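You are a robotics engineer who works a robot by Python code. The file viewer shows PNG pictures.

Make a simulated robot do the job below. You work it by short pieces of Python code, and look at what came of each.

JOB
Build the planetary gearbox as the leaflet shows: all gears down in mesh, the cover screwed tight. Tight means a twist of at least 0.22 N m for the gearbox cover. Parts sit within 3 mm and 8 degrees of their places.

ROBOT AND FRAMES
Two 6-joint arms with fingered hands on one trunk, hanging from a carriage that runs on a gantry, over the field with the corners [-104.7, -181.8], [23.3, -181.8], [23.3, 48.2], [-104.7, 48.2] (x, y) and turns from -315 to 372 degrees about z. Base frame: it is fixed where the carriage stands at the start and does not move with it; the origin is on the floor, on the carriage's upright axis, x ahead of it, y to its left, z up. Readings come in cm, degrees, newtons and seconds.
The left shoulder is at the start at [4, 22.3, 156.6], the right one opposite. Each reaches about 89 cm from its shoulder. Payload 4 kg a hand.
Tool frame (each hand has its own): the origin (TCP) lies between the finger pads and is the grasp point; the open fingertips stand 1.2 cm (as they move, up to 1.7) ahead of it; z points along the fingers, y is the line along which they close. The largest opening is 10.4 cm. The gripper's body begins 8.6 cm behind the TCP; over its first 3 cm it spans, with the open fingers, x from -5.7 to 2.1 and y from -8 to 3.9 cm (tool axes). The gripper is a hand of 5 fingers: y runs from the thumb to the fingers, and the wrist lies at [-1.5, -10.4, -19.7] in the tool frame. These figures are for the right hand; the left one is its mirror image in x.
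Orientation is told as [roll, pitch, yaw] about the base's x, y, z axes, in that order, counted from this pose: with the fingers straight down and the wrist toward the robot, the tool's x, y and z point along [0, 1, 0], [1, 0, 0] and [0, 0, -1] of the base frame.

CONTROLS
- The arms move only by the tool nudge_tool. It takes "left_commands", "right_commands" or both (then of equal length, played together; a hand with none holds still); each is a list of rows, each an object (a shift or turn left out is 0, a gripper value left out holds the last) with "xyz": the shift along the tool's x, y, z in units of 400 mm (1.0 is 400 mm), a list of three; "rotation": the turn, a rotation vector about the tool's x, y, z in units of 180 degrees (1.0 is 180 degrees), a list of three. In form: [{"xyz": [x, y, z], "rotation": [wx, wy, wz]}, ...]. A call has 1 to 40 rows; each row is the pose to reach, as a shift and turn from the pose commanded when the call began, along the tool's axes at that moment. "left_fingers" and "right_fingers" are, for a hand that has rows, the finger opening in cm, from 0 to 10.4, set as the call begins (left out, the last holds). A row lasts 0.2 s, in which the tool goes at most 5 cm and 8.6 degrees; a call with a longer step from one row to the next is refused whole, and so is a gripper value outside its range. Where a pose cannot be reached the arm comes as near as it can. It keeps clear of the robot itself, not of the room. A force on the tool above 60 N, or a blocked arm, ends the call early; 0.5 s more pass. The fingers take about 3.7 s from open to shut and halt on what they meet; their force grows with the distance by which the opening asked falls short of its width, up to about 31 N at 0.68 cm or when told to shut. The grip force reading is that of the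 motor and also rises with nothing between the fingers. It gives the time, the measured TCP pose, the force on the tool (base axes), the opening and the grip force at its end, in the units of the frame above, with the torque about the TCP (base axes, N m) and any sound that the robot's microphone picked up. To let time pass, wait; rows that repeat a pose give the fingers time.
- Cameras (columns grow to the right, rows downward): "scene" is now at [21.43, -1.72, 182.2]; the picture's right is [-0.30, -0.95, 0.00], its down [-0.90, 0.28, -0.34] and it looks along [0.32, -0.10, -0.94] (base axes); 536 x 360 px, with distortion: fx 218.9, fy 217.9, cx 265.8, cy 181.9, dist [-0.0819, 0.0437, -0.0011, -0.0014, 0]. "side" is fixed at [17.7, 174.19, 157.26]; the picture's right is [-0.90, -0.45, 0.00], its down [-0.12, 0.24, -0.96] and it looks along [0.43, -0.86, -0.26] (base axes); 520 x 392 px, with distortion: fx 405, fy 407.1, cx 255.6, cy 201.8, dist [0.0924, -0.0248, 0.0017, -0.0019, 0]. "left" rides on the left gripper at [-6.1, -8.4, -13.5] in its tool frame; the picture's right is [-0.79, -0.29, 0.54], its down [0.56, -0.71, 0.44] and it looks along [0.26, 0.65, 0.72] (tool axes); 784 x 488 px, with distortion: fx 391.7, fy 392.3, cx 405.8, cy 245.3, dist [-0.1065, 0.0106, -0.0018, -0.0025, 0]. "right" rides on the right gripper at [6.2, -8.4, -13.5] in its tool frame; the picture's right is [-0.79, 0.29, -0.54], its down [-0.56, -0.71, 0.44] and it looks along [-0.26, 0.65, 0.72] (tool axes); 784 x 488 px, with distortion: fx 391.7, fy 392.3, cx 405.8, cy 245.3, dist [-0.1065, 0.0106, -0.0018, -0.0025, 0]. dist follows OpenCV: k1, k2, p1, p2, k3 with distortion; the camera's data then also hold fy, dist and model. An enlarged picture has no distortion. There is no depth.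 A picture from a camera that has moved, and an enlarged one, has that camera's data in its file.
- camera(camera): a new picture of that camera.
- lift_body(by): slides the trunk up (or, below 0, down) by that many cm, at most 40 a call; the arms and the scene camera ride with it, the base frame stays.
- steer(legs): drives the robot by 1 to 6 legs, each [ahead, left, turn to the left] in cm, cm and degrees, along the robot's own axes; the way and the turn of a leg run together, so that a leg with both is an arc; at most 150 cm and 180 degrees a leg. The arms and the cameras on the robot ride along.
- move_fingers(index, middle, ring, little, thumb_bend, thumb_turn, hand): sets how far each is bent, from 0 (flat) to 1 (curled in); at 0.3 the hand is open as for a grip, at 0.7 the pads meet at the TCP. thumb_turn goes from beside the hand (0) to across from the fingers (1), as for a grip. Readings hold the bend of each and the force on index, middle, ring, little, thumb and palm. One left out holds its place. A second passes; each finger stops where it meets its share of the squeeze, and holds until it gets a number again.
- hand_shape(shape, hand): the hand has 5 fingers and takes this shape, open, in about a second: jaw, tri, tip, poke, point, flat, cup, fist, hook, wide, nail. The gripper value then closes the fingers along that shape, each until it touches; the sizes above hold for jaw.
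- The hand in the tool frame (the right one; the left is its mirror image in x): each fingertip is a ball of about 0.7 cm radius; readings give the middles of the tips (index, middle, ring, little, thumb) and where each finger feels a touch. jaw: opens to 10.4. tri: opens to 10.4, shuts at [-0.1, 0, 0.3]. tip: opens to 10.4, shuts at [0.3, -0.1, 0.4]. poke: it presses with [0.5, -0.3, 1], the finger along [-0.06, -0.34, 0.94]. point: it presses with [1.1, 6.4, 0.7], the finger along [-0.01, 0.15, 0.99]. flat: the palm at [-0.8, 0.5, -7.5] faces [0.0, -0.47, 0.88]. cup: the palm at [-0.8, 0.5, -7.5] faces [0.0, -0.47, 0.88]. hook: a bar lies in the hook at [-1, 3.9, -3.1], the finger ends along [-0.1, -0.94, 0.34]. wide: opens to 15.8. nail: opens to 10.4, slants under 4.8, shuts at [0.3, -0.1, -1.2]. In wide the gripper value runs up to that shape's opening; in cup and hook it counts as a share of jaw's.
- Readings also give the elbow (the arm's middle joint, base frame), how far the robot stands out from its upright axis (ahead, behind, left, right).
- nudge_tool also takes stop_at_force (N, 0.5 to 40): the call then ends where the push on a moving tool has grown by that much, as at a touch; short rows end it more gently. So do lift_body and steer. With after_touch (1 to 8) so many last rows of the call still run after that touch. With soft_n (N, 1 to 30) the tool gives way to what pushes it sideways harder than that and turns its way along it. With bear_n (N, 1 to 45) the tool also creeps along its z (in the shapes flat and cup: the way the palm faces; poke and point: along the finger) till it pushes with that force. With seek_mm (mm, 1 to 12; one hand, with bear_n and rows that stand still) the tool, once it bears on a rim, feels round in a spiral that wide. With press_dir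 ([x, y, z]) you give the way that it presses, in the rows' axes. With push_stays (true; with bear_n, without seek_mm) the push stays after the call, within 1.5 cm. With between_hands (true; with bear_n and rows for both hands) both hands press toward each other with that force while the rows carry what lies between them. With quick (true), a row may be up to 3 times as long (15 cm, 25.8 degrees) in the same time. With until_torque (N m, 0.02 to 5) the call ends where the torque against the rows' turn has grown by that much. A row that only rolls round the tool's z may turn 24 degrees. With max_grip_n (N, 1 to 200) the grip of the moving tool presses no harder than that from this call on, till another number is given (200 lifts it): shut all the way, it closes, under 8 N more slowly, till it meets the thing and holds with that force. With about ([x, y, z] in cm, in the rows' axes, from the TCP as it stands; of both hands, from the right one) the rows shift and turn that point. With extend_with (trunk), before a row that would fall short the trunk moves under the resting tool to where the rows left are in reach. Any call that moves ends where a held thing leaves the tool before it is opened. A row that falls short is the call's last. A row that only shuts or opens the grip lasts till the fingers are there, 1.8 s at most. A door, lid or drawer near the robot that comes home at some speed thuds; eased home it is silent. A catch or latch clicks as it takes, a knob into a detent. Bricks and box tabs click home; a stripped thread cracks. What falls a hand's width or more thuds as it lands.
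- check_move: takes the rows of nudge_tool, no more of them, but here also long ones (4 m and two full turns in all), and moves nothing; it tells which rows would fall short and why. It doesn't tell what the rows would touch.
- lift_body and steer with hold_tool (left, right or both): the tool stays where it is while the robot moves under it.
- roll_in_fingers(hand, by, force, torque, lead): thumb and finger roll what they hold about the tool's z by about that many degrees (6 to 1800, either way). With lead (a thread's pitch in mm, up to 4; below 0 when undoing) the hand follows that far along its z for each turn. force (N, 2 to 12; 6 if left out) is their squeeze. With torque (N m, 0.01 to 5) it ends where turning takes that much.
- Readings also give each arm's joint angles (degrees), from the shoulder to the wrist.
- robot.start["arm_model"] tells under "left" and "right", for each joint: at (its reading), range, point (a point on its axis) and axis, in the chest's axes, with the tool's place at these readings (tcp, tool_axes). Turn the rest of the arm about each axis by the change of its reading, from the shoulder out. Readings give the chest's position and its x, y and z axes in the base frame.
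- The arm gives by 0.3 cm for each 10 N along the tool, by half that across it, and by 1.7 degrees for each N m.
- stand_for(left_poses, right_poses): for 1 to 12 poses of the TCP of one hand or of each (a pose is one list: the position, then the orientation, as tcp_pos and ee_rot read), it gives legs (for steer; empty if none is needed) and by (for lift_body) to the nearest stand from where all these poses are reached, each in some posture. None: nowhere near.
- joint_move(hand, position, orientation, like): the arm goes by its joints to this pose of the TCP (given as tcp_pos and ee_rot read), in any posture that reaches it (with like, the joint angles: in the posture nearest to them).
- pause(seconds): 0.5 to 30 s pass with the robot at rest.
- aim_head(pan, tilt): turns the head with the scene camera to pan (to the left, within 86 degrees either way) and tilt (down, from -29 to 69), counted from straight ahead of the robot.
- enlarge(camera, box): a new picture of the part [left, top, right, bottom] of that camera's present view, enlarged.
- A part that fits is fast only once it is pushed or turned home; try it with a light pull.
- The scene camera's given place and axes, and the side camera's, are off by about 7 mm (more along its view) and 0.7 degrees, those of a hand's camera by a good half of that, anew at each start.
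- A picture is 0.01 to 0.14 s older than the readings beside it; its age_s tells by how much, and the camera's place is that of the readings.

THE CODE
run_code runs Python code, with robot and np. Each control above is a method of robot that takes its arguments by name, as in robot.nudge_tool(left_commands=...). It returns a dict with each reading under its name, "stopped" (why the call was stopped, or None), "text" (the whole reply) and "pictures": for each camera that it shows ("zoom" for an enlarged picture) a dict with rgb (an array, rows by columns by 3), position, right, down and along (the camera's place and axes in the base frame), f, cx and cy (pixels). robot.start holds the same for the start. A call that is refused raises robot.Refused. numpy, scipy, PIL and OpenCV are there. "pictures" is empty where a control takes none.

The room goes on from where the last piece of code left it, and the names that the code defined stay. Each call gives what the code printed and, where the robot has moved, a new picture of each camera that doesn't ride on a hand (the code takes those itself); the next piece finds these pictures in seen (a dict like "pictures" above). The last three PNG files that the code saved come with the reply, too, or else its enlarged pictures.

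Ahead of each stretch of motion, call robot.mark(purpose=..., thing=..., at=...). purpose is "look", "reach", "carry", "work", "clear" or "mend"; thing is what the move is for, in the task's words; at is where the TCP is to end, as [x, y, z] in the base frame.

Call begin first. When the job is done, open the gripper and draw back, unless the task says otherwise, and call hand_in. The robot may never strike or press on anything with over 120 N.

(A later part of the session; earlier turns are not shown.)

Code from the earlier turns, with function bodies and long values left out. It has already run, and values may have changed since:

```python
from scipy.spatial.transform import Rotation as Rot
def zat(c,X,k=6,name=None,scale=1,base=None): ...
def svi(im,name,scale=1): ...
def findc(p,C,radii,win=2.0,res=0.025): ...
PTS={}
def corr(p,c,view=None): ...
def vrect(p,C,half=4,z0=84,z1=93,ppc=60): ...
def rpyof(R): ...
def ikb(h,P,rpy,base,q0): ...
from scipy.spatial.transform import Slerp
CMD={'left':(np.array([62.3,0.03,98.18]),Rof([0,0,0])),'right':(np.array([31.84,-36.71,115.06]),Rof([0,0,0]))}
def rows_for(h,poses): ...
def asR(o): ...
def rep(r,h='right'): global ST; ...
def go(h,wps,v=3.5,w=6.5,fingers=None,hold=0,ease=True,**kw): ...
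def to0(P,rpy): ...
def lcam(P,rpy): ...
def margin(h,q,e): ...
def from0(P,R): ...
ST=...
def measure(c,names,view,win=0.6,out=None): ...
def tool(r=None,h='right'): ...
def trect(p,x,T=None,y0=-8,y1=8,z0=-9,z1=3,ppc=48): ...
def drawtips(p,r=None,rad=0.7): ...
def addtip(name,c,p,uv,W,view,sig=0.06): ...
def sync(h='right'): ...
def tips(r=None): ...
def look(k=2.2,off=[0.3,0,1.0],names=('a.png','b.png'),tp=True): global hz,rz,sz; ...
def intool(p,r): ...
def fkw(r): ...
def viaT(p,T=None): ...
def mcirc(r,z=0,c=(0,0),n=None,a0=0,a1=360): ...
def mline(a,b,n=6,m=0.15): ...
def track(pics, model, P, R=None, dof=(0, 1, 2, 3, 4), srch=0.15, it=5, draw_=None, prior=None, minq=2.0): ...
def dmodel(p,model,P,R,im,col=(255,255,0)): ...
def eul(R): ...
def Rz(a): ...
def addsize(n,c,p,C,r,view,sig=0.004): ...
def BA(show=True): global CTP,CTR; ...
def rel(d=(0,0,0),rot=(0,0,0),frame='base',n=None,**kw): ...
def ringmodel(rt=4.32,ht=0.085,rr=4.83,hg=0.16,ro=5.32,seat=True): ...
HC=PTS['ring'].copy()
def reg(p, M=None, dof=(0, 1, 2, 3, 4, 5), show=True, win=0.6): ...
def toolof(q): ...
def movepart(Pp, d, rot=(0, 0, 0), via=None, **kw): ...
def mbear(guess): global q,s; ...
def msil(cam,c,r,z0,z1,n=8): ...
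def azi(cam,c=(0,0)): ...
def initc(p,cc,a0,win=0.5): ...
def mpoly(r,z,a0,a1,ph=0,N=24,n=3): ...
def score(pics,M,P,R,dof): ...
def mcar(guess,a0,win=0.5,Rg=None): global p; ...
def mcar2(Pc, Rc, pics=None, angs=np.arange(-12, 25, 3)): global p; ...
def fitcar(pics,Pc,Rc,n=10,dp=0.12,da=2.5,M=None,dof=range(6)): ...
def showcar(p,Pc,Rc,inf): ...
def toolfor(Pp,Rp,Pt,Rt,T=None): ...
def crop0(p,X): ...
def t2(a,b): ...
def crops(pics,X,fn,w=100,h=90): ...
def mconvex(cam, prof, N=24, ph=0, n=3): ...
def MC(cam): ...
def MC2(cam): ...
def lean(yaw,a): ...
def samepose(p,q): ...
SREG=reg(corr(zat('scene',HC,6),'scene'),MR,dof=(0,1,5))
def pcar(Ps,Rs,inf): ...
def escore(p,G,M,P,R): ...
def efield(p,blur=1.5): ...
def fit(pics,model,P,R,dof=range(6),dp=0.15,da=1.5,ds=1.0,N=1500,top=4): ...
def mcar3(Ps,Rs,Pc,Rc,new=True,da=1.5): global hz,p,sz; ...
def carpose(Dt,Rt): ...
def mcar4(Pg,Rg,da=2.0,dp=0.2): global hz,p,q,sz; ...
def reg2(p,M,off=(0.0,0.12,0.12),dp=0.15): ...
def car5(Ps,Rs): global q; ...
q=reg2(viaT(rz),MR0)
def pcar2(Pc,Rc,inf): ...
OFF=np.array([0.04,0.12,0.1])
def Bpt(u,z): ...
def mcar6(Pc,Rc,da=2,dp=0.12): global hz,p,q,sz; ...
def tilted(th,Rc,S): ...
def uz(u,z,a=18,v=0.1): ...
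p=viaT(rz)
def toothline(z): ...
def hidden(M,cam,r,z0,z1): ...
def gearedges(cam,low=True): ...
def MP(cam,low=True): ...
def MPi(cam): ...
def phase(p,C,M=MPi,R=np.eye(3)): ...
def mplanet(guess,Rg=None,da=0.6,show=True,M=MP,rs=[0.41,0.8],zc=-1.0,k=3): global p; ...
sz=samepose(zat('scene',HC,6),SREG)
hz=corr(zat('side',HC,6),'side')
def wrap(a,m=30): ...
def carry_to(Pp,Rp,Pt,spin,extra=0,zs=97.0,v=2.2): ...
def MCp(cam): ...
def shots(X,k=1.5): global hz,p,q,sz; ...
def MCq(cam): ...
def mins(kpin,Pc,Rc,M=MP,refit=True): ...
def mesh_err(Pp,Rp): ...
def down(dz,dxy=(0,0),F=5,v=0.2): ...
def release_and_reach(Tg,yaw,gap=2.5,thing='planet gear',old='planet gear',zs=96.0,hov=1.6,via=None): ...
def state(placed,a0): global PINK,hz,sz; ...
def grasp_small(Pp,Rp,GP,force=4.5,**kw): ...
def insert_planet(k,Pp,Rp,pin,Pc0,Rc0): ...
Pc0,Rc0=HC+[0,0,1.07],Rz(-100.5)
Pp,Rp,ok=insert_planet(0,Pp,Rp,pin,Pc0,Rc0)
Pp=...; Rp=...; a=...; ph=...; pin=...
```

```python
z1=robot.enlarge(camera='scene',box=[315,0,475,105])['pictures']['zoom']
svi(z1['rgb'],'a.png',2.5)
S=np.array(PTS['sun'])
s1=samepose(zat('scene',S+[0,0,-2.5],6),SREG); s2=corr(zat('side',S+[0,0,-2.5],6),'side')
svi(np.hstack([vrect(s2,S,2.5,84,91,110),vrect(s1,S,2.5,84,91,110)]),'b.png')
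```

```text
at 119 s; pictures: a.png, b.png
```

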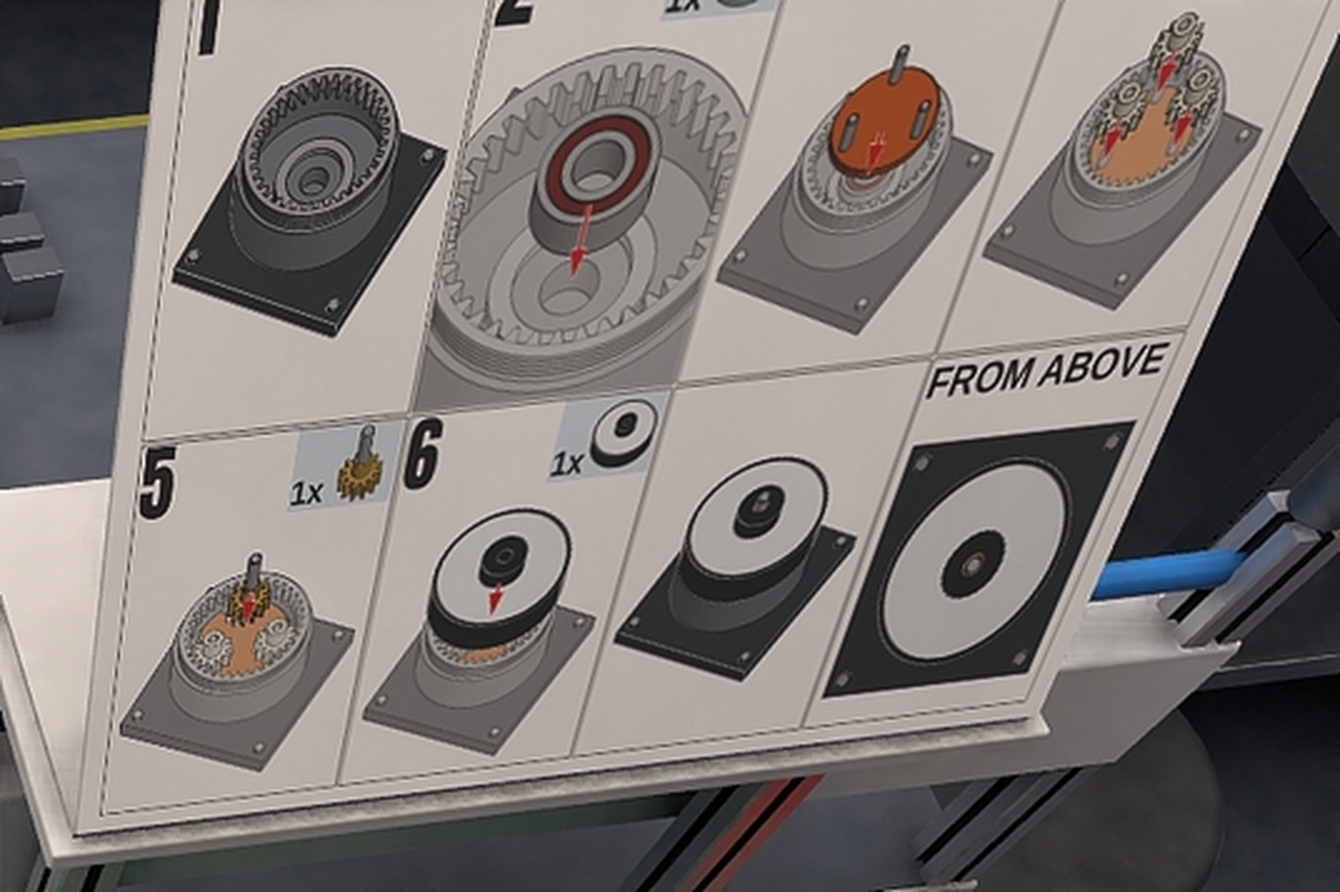

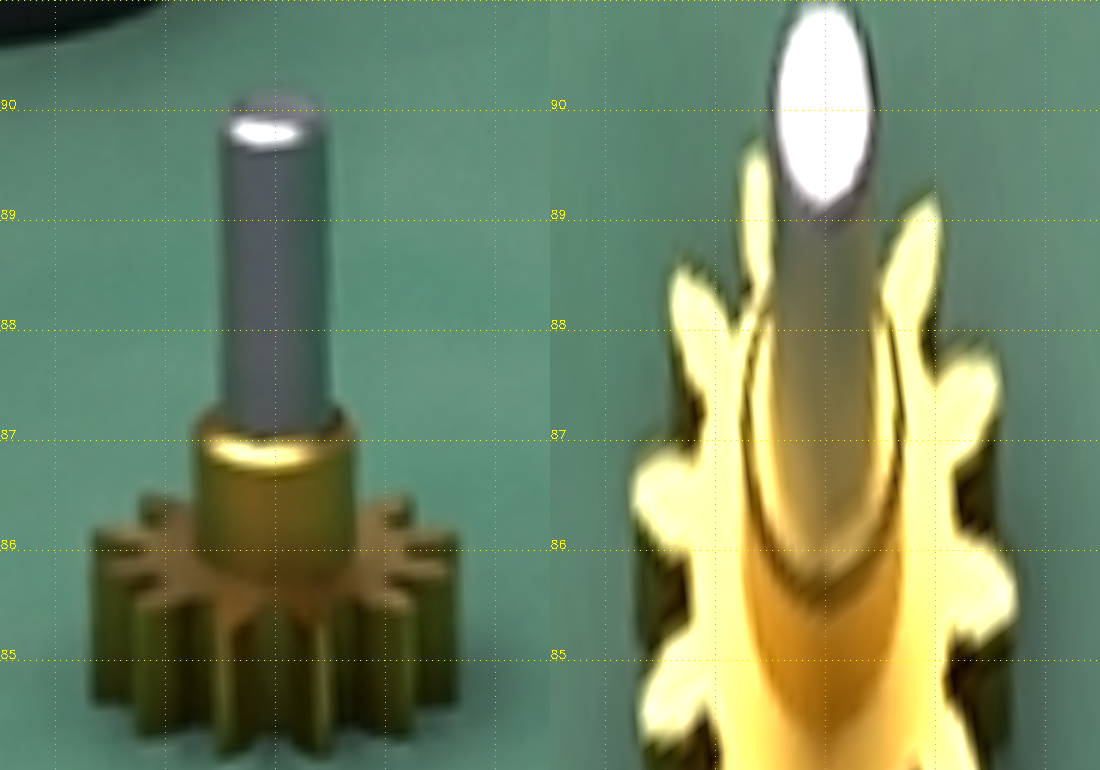

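```python
TLS=toothline(-4.0)
def MS(cam,low=True):
    ge=[g+[0,0,-2.8,0,0,0] for g in gearedges(cam,low)]
    vis=~(hidden(TLS,cam,0.8,-4.0,-2.85)|hidden(TLS,cam,0.56,-2.85,0))
    return np.vstack([mcirc(0.41,0,n=40),msil(cam,(0,0),0.495,-0.2,-2.5,14),msil(cam,(0,0),0.735,-3.05,-3.9,5),TLS[vis]]+ge)
def MSi(cam): return MS(cam,False)
C=findc(s1,S,[0.41],0.6); ph=phase(s1,C,MSi); print(C,ph)
Ps,Rs,inf=fit([s1,s2],MS,C,Rz(ph),dof=(0,1,2,5),dp=0.05,ds=2,N=400); print(Ps,eul(Rs),inf)
svi(crops([s1,s2],Ps+[0,0,-2.5],lambda q,im:dmodel(q,MS,Ps,Rs,im,(255,0,255)),70,70),'a.png')
for yaw in (20,30,40,50):
    R_=asR([0,0,yaw]); Tg=Ps+OFF-R_@[0.32,-0.03,-0.8]
    print(yaw,Tg,robot.check_move(right_commands=rows_for('right',[(Tg+[0,0,6],R_),(Tg,R_)]))['text'][:300])
```

```text
[51.12  6.55 89.99] 25.5
[51.12  6.56 90.  ] [-0.    0.   25.85] {'n': 419, 'of': 539, 'med': 0.31, 'sd': [0.005, 0.006, 0.009, 0.175]}
20 [51.29  6.39 89.3 ] every row is in reach
right fingertips at the last pose, as now bent (base frame): [[52.1, 7.5, 88.9], [51.3, 5.4, 94.9], [51.7, 3.7, 95.7], [51.9, 2.1, 96.2], [50.0, 6.0, 89.0]]
30 [51.34  6.42 89.3 ] every row is in reach
right fingertips at the last pose, as now bent (base frame): [[52.0, 7.7, 88.9], [51.5, 5.4, 94.9], [52.2, 3.9, 95.7], [52.7, 2.3, 96.2], [50.1, 5.8, 89.0]]
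40 [51.38  6.46 89.3 ] every row is in reach
right fingertips at the last pose, as now bent (base frame): [[51.8, 7.8, 88.9], [51.7, 5.5, 94.9], [52.7, 4.1, 95.7], [53.5, 2.7, 96.2], [50.3, 5.7, 89.0]]
50 [51.42  6.5  89.3 ] every row is in reach
right fingertips at the last pose, as now bent (base frame): [[51.6, 7.9, 88.9], [51.9, 5.7, 94.9], [53.1, 4.4, 95.7], [54.1, 3.2, 96.2], [50.5, 5.5, 89.0]]
at 119 s; pictures: scene, side, a.png
```

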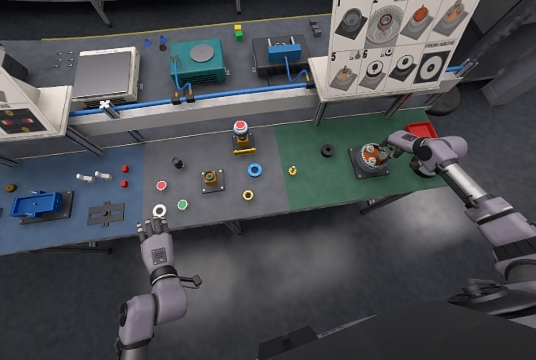

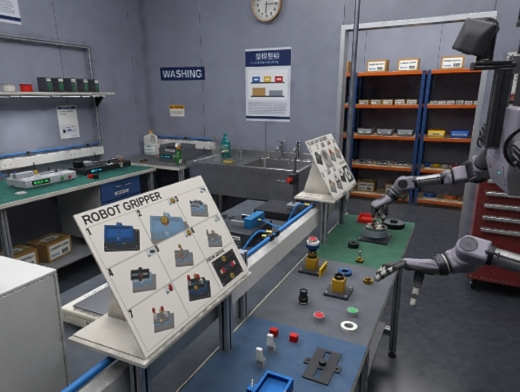

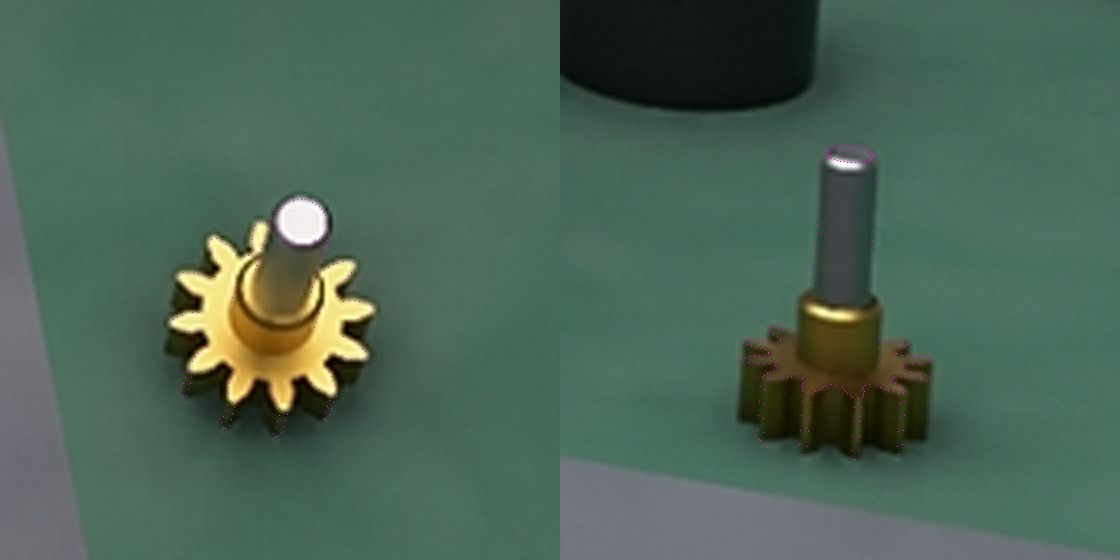

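```python
GS=np.array([0.33,-0.02,-0.75]); R_=asR([0,0,30]); Tg=Ps+OFF-R_@GS
release_and_reach(Tg,30,gap=2.5,thing='sun gear',old='planet gear',zs=96,hov=2.2)
PL=state([0,1,2],-100.5)
kwS=dict(M=MS,rs=[0.41],zc=-2.5,k=2.5)
Pp,Rp=mplanet(Ps+OFF,Rs,**kwS)
print(ST['right_fingertips'] if isinstance(ST,dict) and 'right_fingertips' in ST else tips())
```

```text
t 121.1 stop: None | pos [50.33, -28.87, 93.98] rot [-0.1, -1.2, 22.2] cmd [ 50.35 -29.02  94.07] F [0.6, -0.3, -0.6] T [0.0, -0.01, 0.02] gap 2.67 grip 0.1 ff [0.0, 0.0, 0.1, 0.0, 0.0, 0.0]
   ["right joints allow a turn about the tool's z of: [170.0, -90.0]"]
t 124.3 stop: None | pos [51.23, 6.35, 91.43] rot [0.0, -0.1, 30.3] cmd [51.34  6.41 91.55] F [0.9, 0.0, -0.1] T [-0.02, 0.01, 0.0] gap 2.68 grip 0.0 ff [0.0, 0.0, 0.0, 0.0, 0.0, 0.0]
   ["right joints allow a turn about the tool's z of: [20.0, -90.0]"]
0 [-0.43 -2.91  1.14] [-0.    0.   20.41] 340 own alpha -98.4 radius 2.95 mesh err 3.7 bottom z -1.26
1 [2.86 1.07 1.18] [-0.    0.   20.13] 327 own alpha 20.6 radius 3.06 mesh err 1.2 bottom z -1.22
2 [-2.26  1.94  1.15] [-0.    0.   20.49] 400 own alpha 139.3 radius 2.98 mesh err -0.9 bottom z -1.25
part [51.1   6.47 90.14] [-0.02  0.23 25.82] {'n': 206, 'of': 277, 'med': 0.37, 'sd': [0.016, 0.004, 0.025, 0.061, 0.078, 0.098]} in tool [ 0.17 -0.05  1.29]
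[[0.69, 1.88, 0.39], [-1.0, -0.47, -4.7], [-2.6, -0.84, -5.57], [-4.21, -0.95, -6.19], [0.01, -1.94, 0.27]]
at 124 s; pictures: scene, side, b.png, a.png
```

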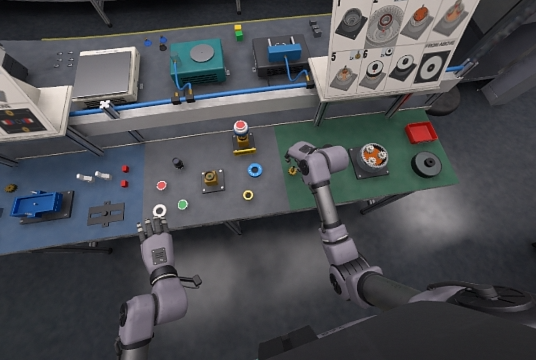

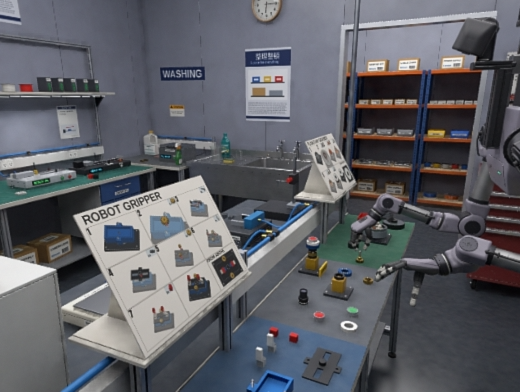

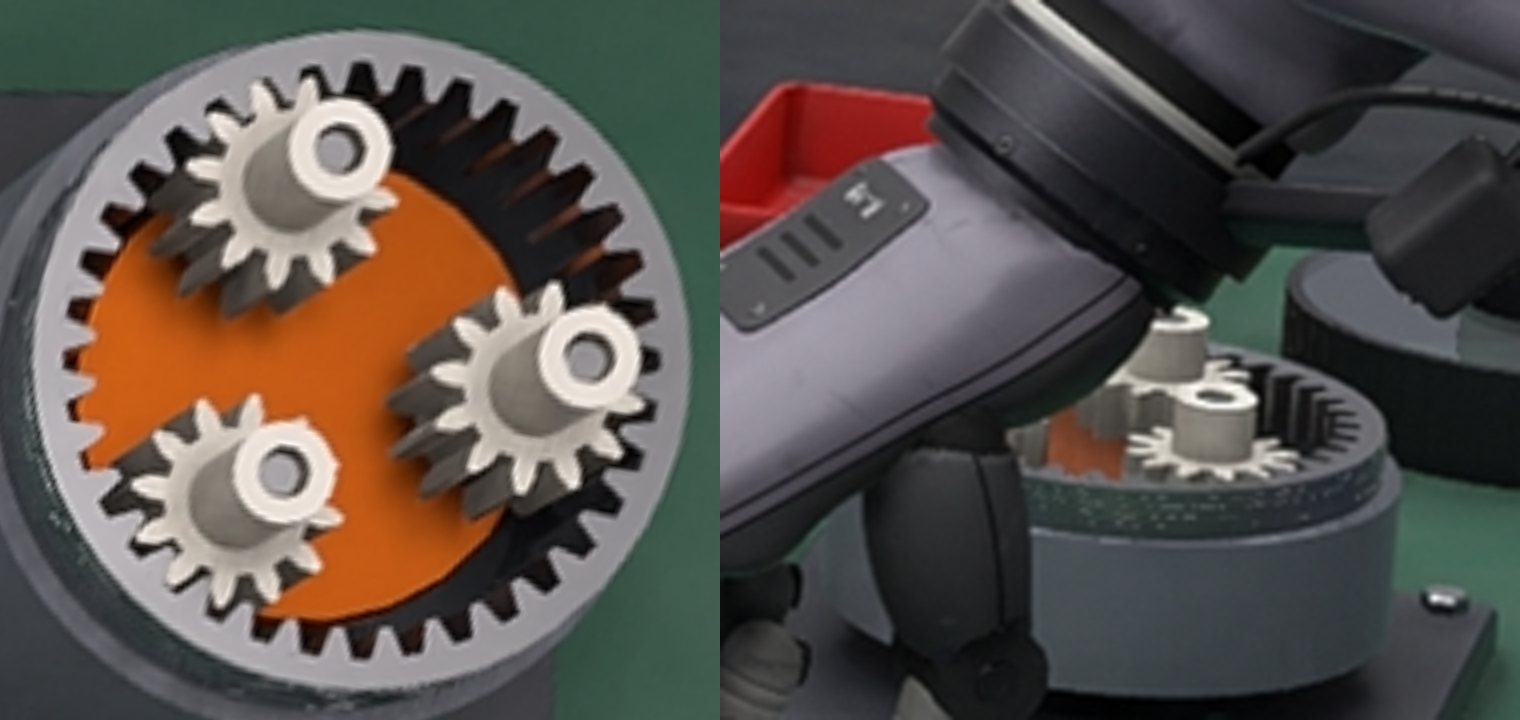

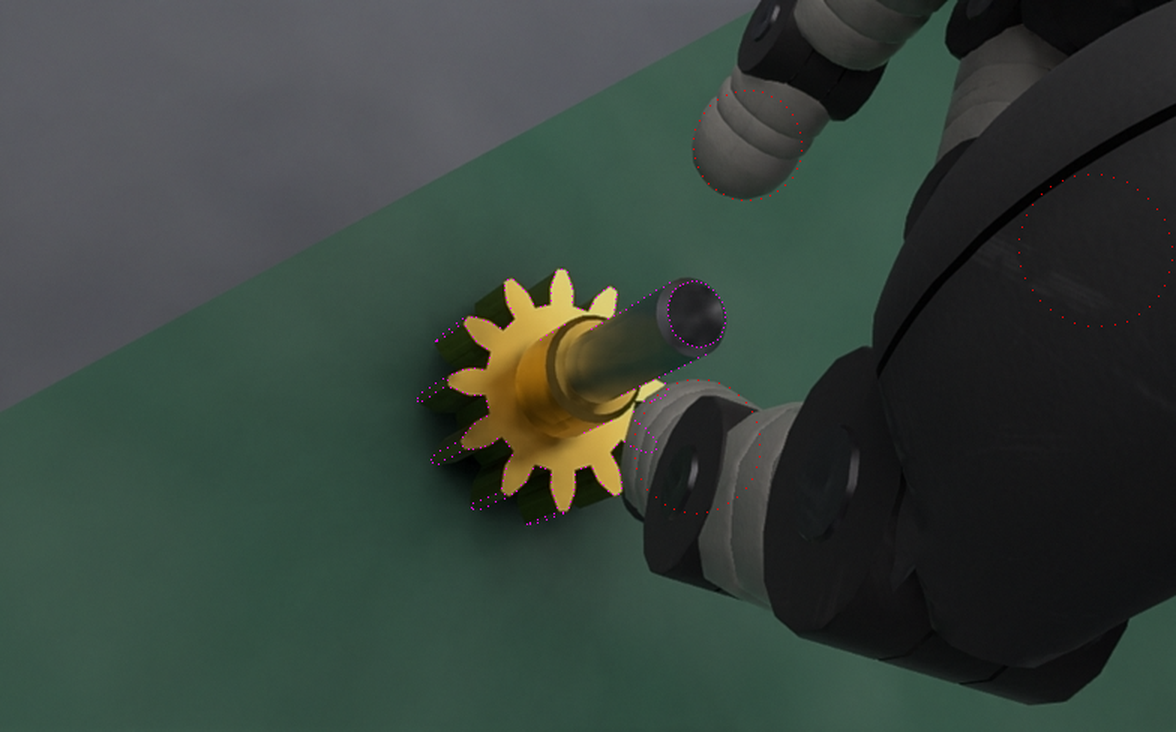

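```python
P,R=tool(); d=R.T@(Pp-P)-GS
rel(d,frame='tool',v=0.6)
Pp,Rp=mplanet(Pp,Rp,**kwS)
im=(255*(p['rgb']/255.)**0.5).astype(np.uint8); svi(dmodel(p,MS,Pp,Rp,im,(255,0,255))[80:420,230:580],'b.png',3.2)
```

```text
t 125.5 stop: None | pos [51.42, 6.41, 89.54] rot [0.0, -0.2, 30.3] cmd [51.39  6.25 89.51] F [0.5, -0.7, -0.8] T [-0.03, 0.02, 0.01] gap 2.68 grip 0.1 ff [0.0, 0.1, 0.1, 0.1, 0.1, 0.0]
   ["right joints allow a turn about the tool's z of: [20.0, -110.0]"]
part [51.2   6.57 90.08] [ 0.06  0.25 25.85] {'n': 204, 'of': 262, 'med': 0.36, 'sd': [0.017, 0.005, 0.022, 0.073, 0.12, 0.094]} in tool [ 0.25 -0.1  -0.54]
at 125 s; pictures: scene, side, a.png, b.png
```

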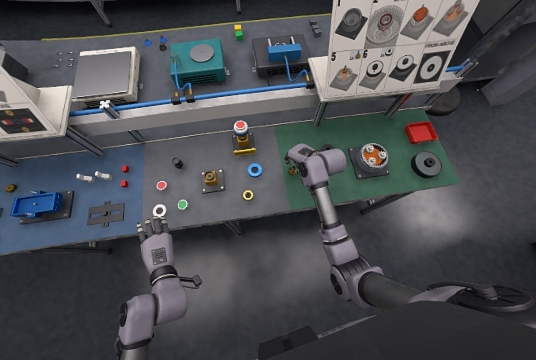

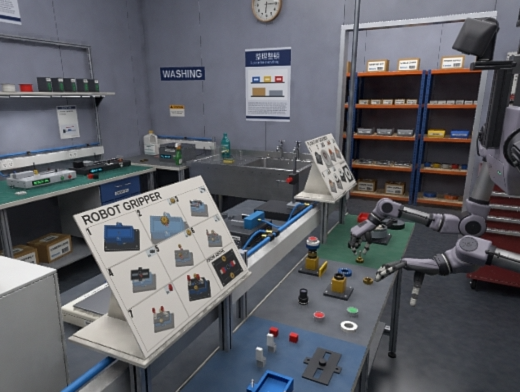

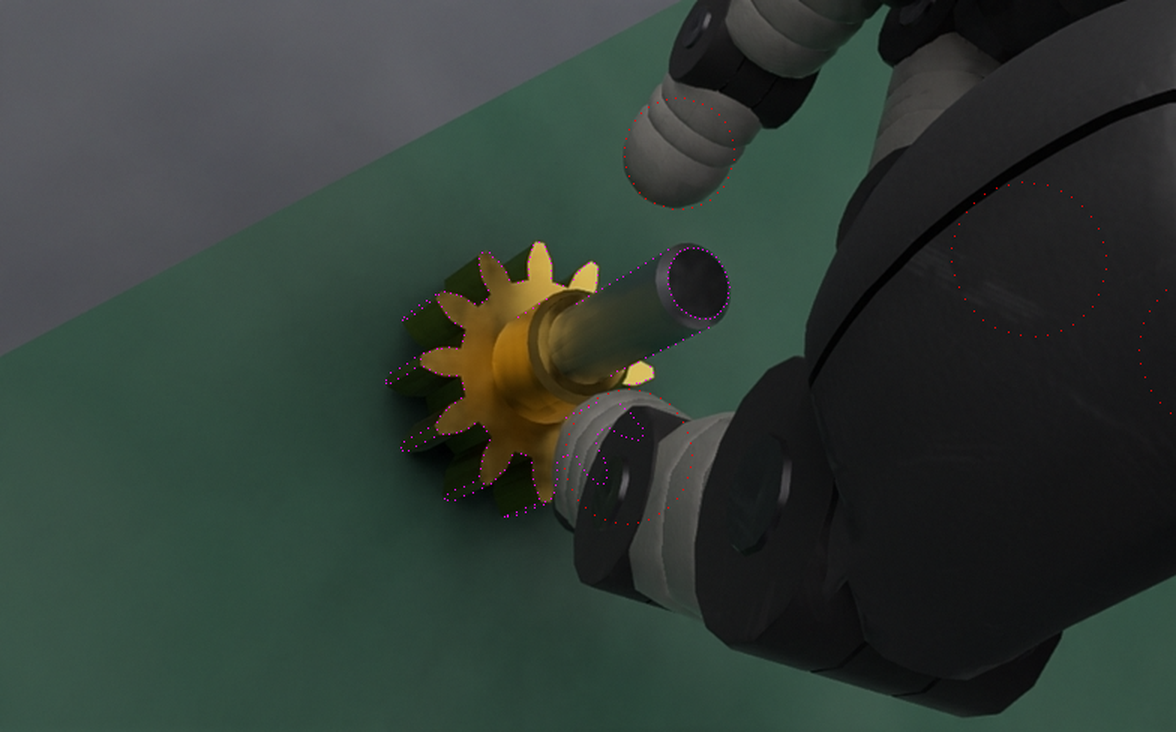

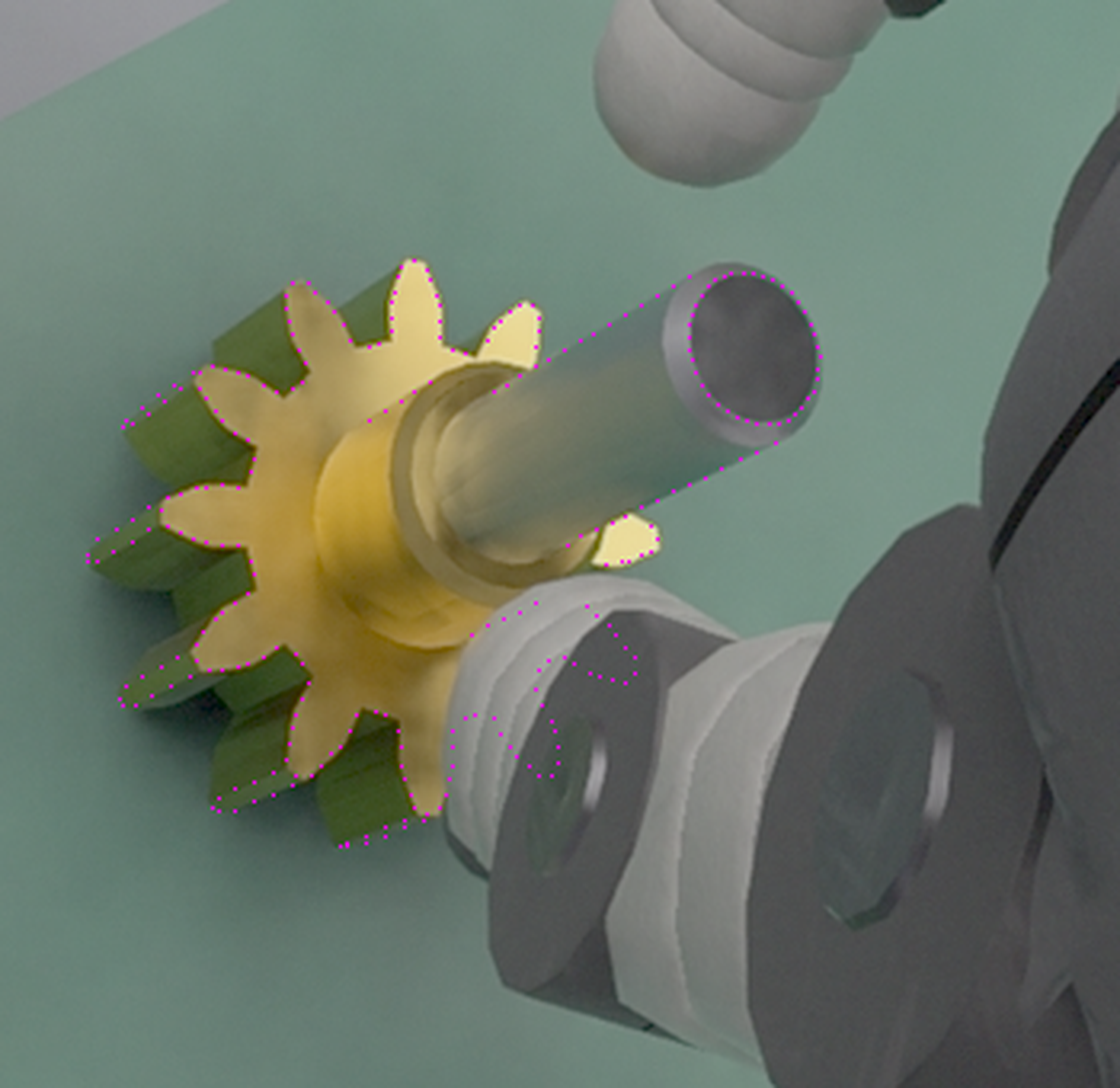

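```python
GS=np.array([0.34,0.0,-0.75])
P,R=tool(); rel(R.T@(Pp-P)-GS,frame='tool',v=0.5); Pp,Rp=mplanet(Pp,Rp,**kwS)
P,R=tool(); d=R.T@(Pp-P)-GS
if abs(d[0]-0.3*d[1])<0.1 and abs(d[1])<0.16:
    r=rel(fingers=0,max_grip_n=5); print(r['right_fingertips'],r.get('right_touch'),r.get('right_mean force'))
    Pp,Rp=mplanet(Pp,None,2.0,**kwS)
else: print('not centred',d)
```

```text
t 125.9 stop: None | pos [51.25, 6.33, 89.28] rot [0.0, -0.2, 30.3] cmd [51.35  6.12 89.3 ] F [0.8, -0.8, 0.0] T [0.0, 0.01, 0.01] gap 2.68 grip 0.0 ff [0.0, 0.0, 0.0, 0.0, 0.0, 0.1]
   ["right joints allow a turn about the tool's z of: [20.0, -110.0]"]
part [51.17  6.59 90.07] [ 0.01  0.14 25.85] {'n': 201, 'of': 263, 'med': 0.37, 'sd': [0.015, 0.004, 0.019, 0.065, 0.104, 0.086]} in tool [ 0.26  0.07 -0.79]
t 127.6 stop: None | pos [51.25, 6.12, 89.32] rot [0.0, -0.2, 30.3] cmd [51.35  6.12 89.3 ] F [0.4, 1.0, -0.7] T [0.03, 0.01, -0.01] gap 0.56 grip 4.7 ff [4.9, 0.1, 0.0, 0.0, 4.5, 0.0]
   ["right joints allow a turn about the tool's z of: [20.0, -110.0]"]
[[0.63, 0.62, 0.35], [-1.01, -0.4, -5.1], [-2.61, -0.72, -5.98], [-4.21, -1.05, -6.54], [-0.09, -1.23, 0.3]] [[0.37, 0.18, 0.36], None, None, None, [0.09, -0.78, 0.29]] [-0.03, -0.02, 0.1]
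part [50.98  6.16 90.09] [-0.05  0.32  0.95] {'n': 187, 'of': 243, 'med': 0.37, 'sd': [0.019, 0.005, 0.026, 0.079, 0.113, 0.101]} in tool [ 0.16 -0.21 -0.77]
at 128 s; pictures: scene, side, a.png
```

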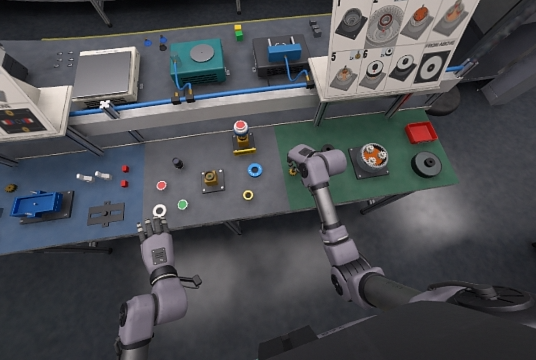

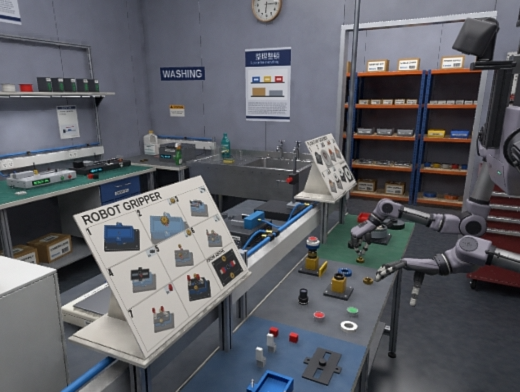

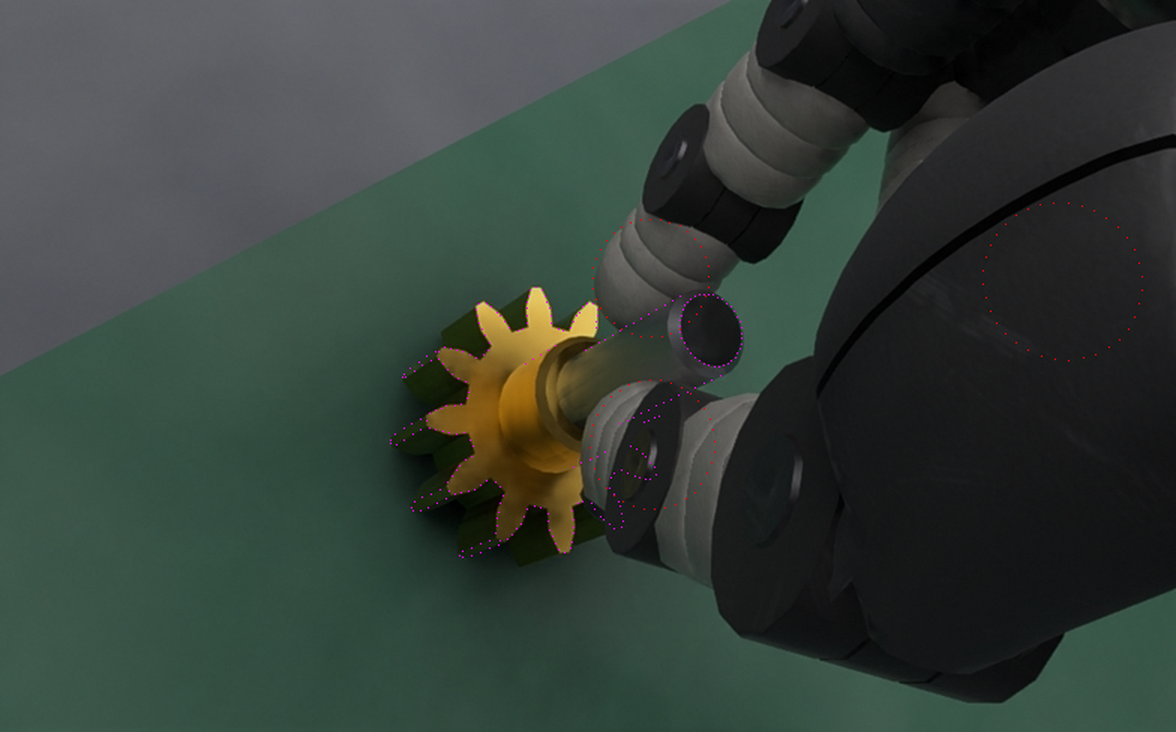

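```python
SC=HC+[0.04,0.02,0]; SPH=5.6
robot.mark(purpose='carry',thing='sun gear',at=(SC+[0,0,3.3]).tolist())
rel([0,0,1.0],v=0.5); Pp,Rp=mplanet(Pp+[0,0,1],None,2.5,**kwS)
def msun(zt=-0.77):
    global q2
    P,R=tool(); q2=shots(P+R@[0.2,-0.2,2.2]); Pv,Rv=toolof(q)
    C=findc(q2,Pv+Rv@[0.2,-0.15,zt],[0.41],0.5); Pp,Rp,inf=fit(q2,MS,C,Rz(phase(q2,C,MSi)),dp=0.06,da=2.0,ds=3,N=900)
    print('hand only: bottom-SC',(Pp+Rp@[0,0,-5.2]-SC).round(3),eul(Rp),inf,'in tool',Rv.T@(Pp-Pv))
    Pp,Rp,inf=track([q2,sz,hz],MS,Pp,Rp,dof=range(6),srch=0.08,it=3)
    print('all: bottom-SC',(Pp+Rp@[0,0,-5.2]-SC).round(3),eul(Rp),inf['n'],inf['of'],'top',Pp-HC,'phase err',wrap(eul(Rp)[2]-SPH).round(1))
    im=q['rgb'].copy(); svi(dmodel(q,MS,Pp,Rp,im,(255,0,255)),'a.png',1.5)
    svi(crops([sz,hz],Pp+[0,0,-3.5],lambda q,im:dmodel(q,MS,Pp,Rp,im,(255,0,255))),'c.png')
    return Pp,Rp
if np.degrees(np.arccos(Rp[2,2]))<10 and Pp[2]>90.7:
    Rt=Rz(eul(Rp)[2]+wrap(SPH-eul(Rp)[2])); T,RT=toolfor(Pp,Rp,SC+[0,0,6.7]+OFF,Rt)
    P0,R0_=CMD['right']; sl=Slerp([0,1],Rot.from_matrix([R0_,RT])); print(T,rpyof(RT))
    go('right',[(P0+[0,-1.5,3.5],sl(0.1).as_matrix()),(P0*[1,1,0]+[0,-11,98.8],sl(0.5).as_matrix()),(T+[0,3.0,2.0],RT),(T,RT)],v=2.5)
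    Pp,Rp=msun()
```

```text
t 128.4 stop: None | pos [51.3, 6.16, 90.16] rot [0.0, -0.2, 30.3] cmd [51.35  6.12 90.3 ] F [0.2, -0.2, -0.9] T [-0.04, -0.05, 0.01] gap 0.41 grip 4.8 ff [4.4, 0.0, 0.0, 0.1, 4.4, 0.1]
   ["right joints allow a turn about the tool's z of: [20.0, -100.0]"]
part [51.09  6.29 90.89] [-3.46  2.78  1.73] {'n': 194, 'of': 249, 'med': 0.38, 'sd': [0.017, 0.005, 0.022, 0.074, 0.119, 0.1]} in tool [ 0.22 -0.11 -0.73]
[ 51.14 -25.76  97.5 ] [ 1.58 -4.34 34.19]
t 131.9 stop: None | pos [51.16, -25.66, 97.31] rot [1.7, -4.5, 34.3] cmd [ 51.14 -25.76  97.5 ] F [-0.6, -1.1, -1.1] T [0.04, -0.03, 0.02] gap 0.44 grip 4.9 ff [5.1, 0.0, 0.1, 0.0, 5.0, 0.0]
   ["right joints allow a turn about the tool's z of: [150.0, -80.0]"]
  ring [0.08 0.16 0.04] [-0.05  0.27  0.15] {'n': 302, 'of': 370, 'med': 0.39, 'sd': [0.008, 0.004, 0.016, 0.158, 0.156, 0.059]}
hand only: bottom-SC [-0.04  0.07  1.3 ] [0.08 0.19 2.64] {'n': 183, 'of': 249, 'med': 0.38, 'sd': [0.015, 0.003, 0.018, 0.046, 0.079, 0.084]} in tool [ 0.22 -0.09 -0.66]
all: bottom-SC [-0.06  0.07  1.34] [0.07 0.03 2.63] 516 788 top [-0.02  0.08  6.55] phase err -3.0
at 132 s; pictures: scene, side, a.png, c.png
```

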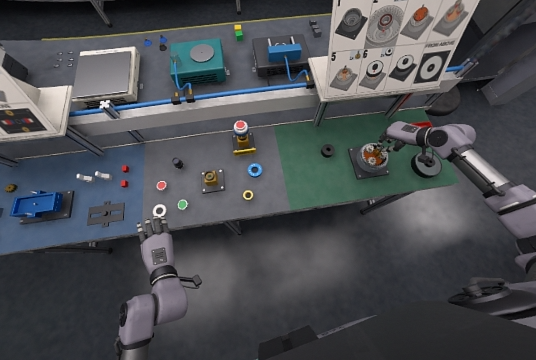

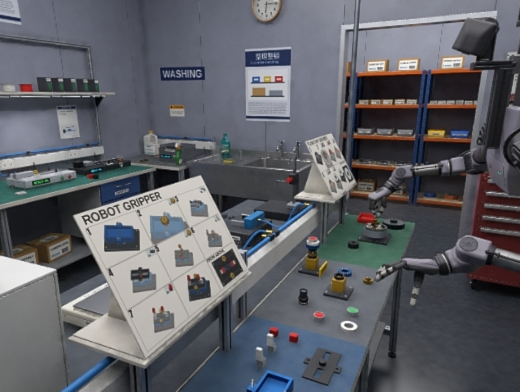

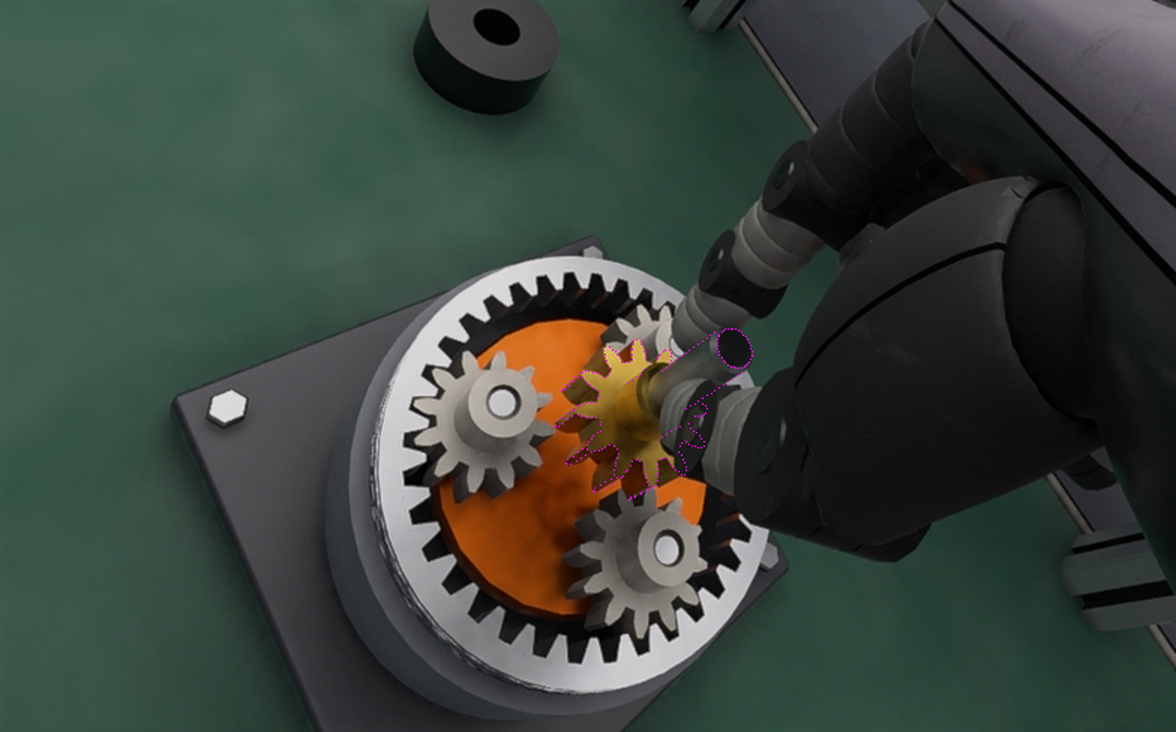

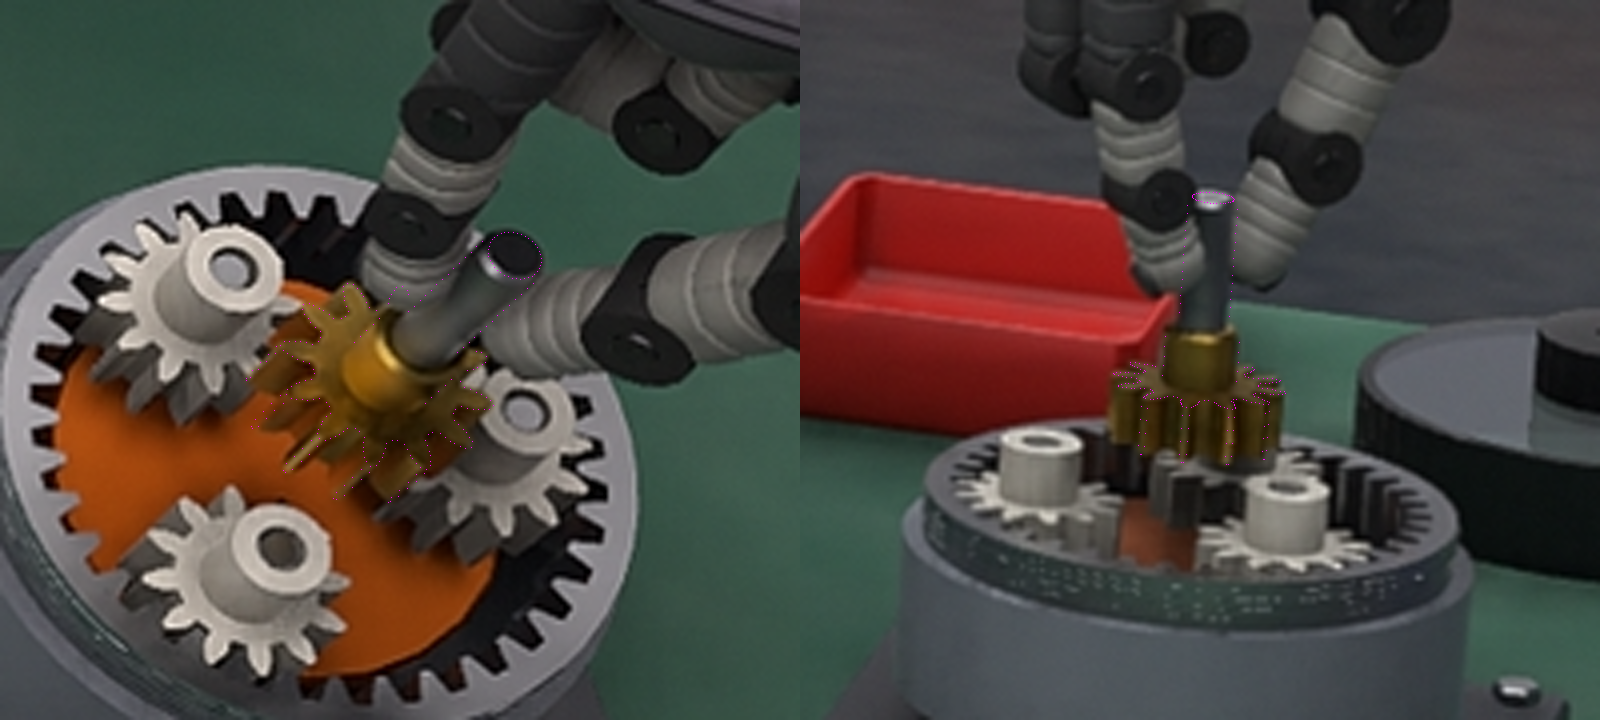

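```python
PL2=[]
for x in PL:
    y=track([q,sz,hz],MPi,x[0],x[1],dof=(0,1,5),srch=0.08); PL2.append(y); print((y[0]-HC).round(3),eul(y[1]),y[2]['n'],y[2]['of'])
c=np.mean([y[0] for y in PL2],0); print((c-HC).round(3))
phs=[(2*np.degrees(np.arctan2(*(y[0]-c)[[1,0]]))-eul(y[1])[2]+15)%30 for y in PL2]; print(phs)
SC=np.r_[c[:2],HC[2]]; SPH=float(np.mean(phs))
B=Pp+Rp@[0,0,-5.2]; e=B-SC; t=eul(Rp)
if np.hypot(*(c-HC)[:2])<0.12 and abs(SPH-5.6)<2.5:
    movepart(B,[-e[0],-e[1],0.25-e[2]],[-t[0],-t[1],-wrap(t[2]-SPH)],v=0.4)
    Pp,Rp=msun(-0.66)
```

```text
[-0.43 -2.9   1.14] [-0.    0.   20.53] 486 765
[2.88 1.07 1.18] [-0.    0.   19.76] 456 729
[-2.26  1.96  1.15] [-0.    0.   20.43] 584 775
[0.06 0.04 1.16]
[np.float64(5.274002549028694), np.float64(5.425601910117834), np.float64(5.57672028035654)]
t 132.7 stop: None | pos [51.2, -25.79, 96.15] rot [1.8, -4.5, 37.1] cmd [ 51.22 -25.78  96.41] F [0.2, 0.7, -1.2] T [0.01, -0.02, 0.02] gap 0.44 grip 4.9 ff [5.0, 0.1, 0.0, 0.0, 4.9, 0.0]
   ["right joints allow a turn about the tool's z of: [160.0, -80.0]"]
  ring [ 0.03  0.01 -0.07] [-0.08  0.25  0.19] {'n': 314, 'of': 370, 'med': 0.42, 'sd': [0.006, 0.004, 0.013, 0.139, 0.145, 0.054]}
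hand only: bottom-SC [-0.03  0.09  0.28] [0.57 0.83 5.34] {'n': 177, 'of': 250, 'med': 0.39, 'sd': [0.015, 0.004, 0.018, 0.052, 0.082, 0.072]} in tool [ 0.21 -0.1  -0.69]
all: bottom-SC [-0.04  0.08  0.3 ] [0.57 0.73 5.25] 482 799 top [0.09 0.07 5.5 ] phase err -0.2
at 133 s; pictures: scene, side, a.png, c.png
```

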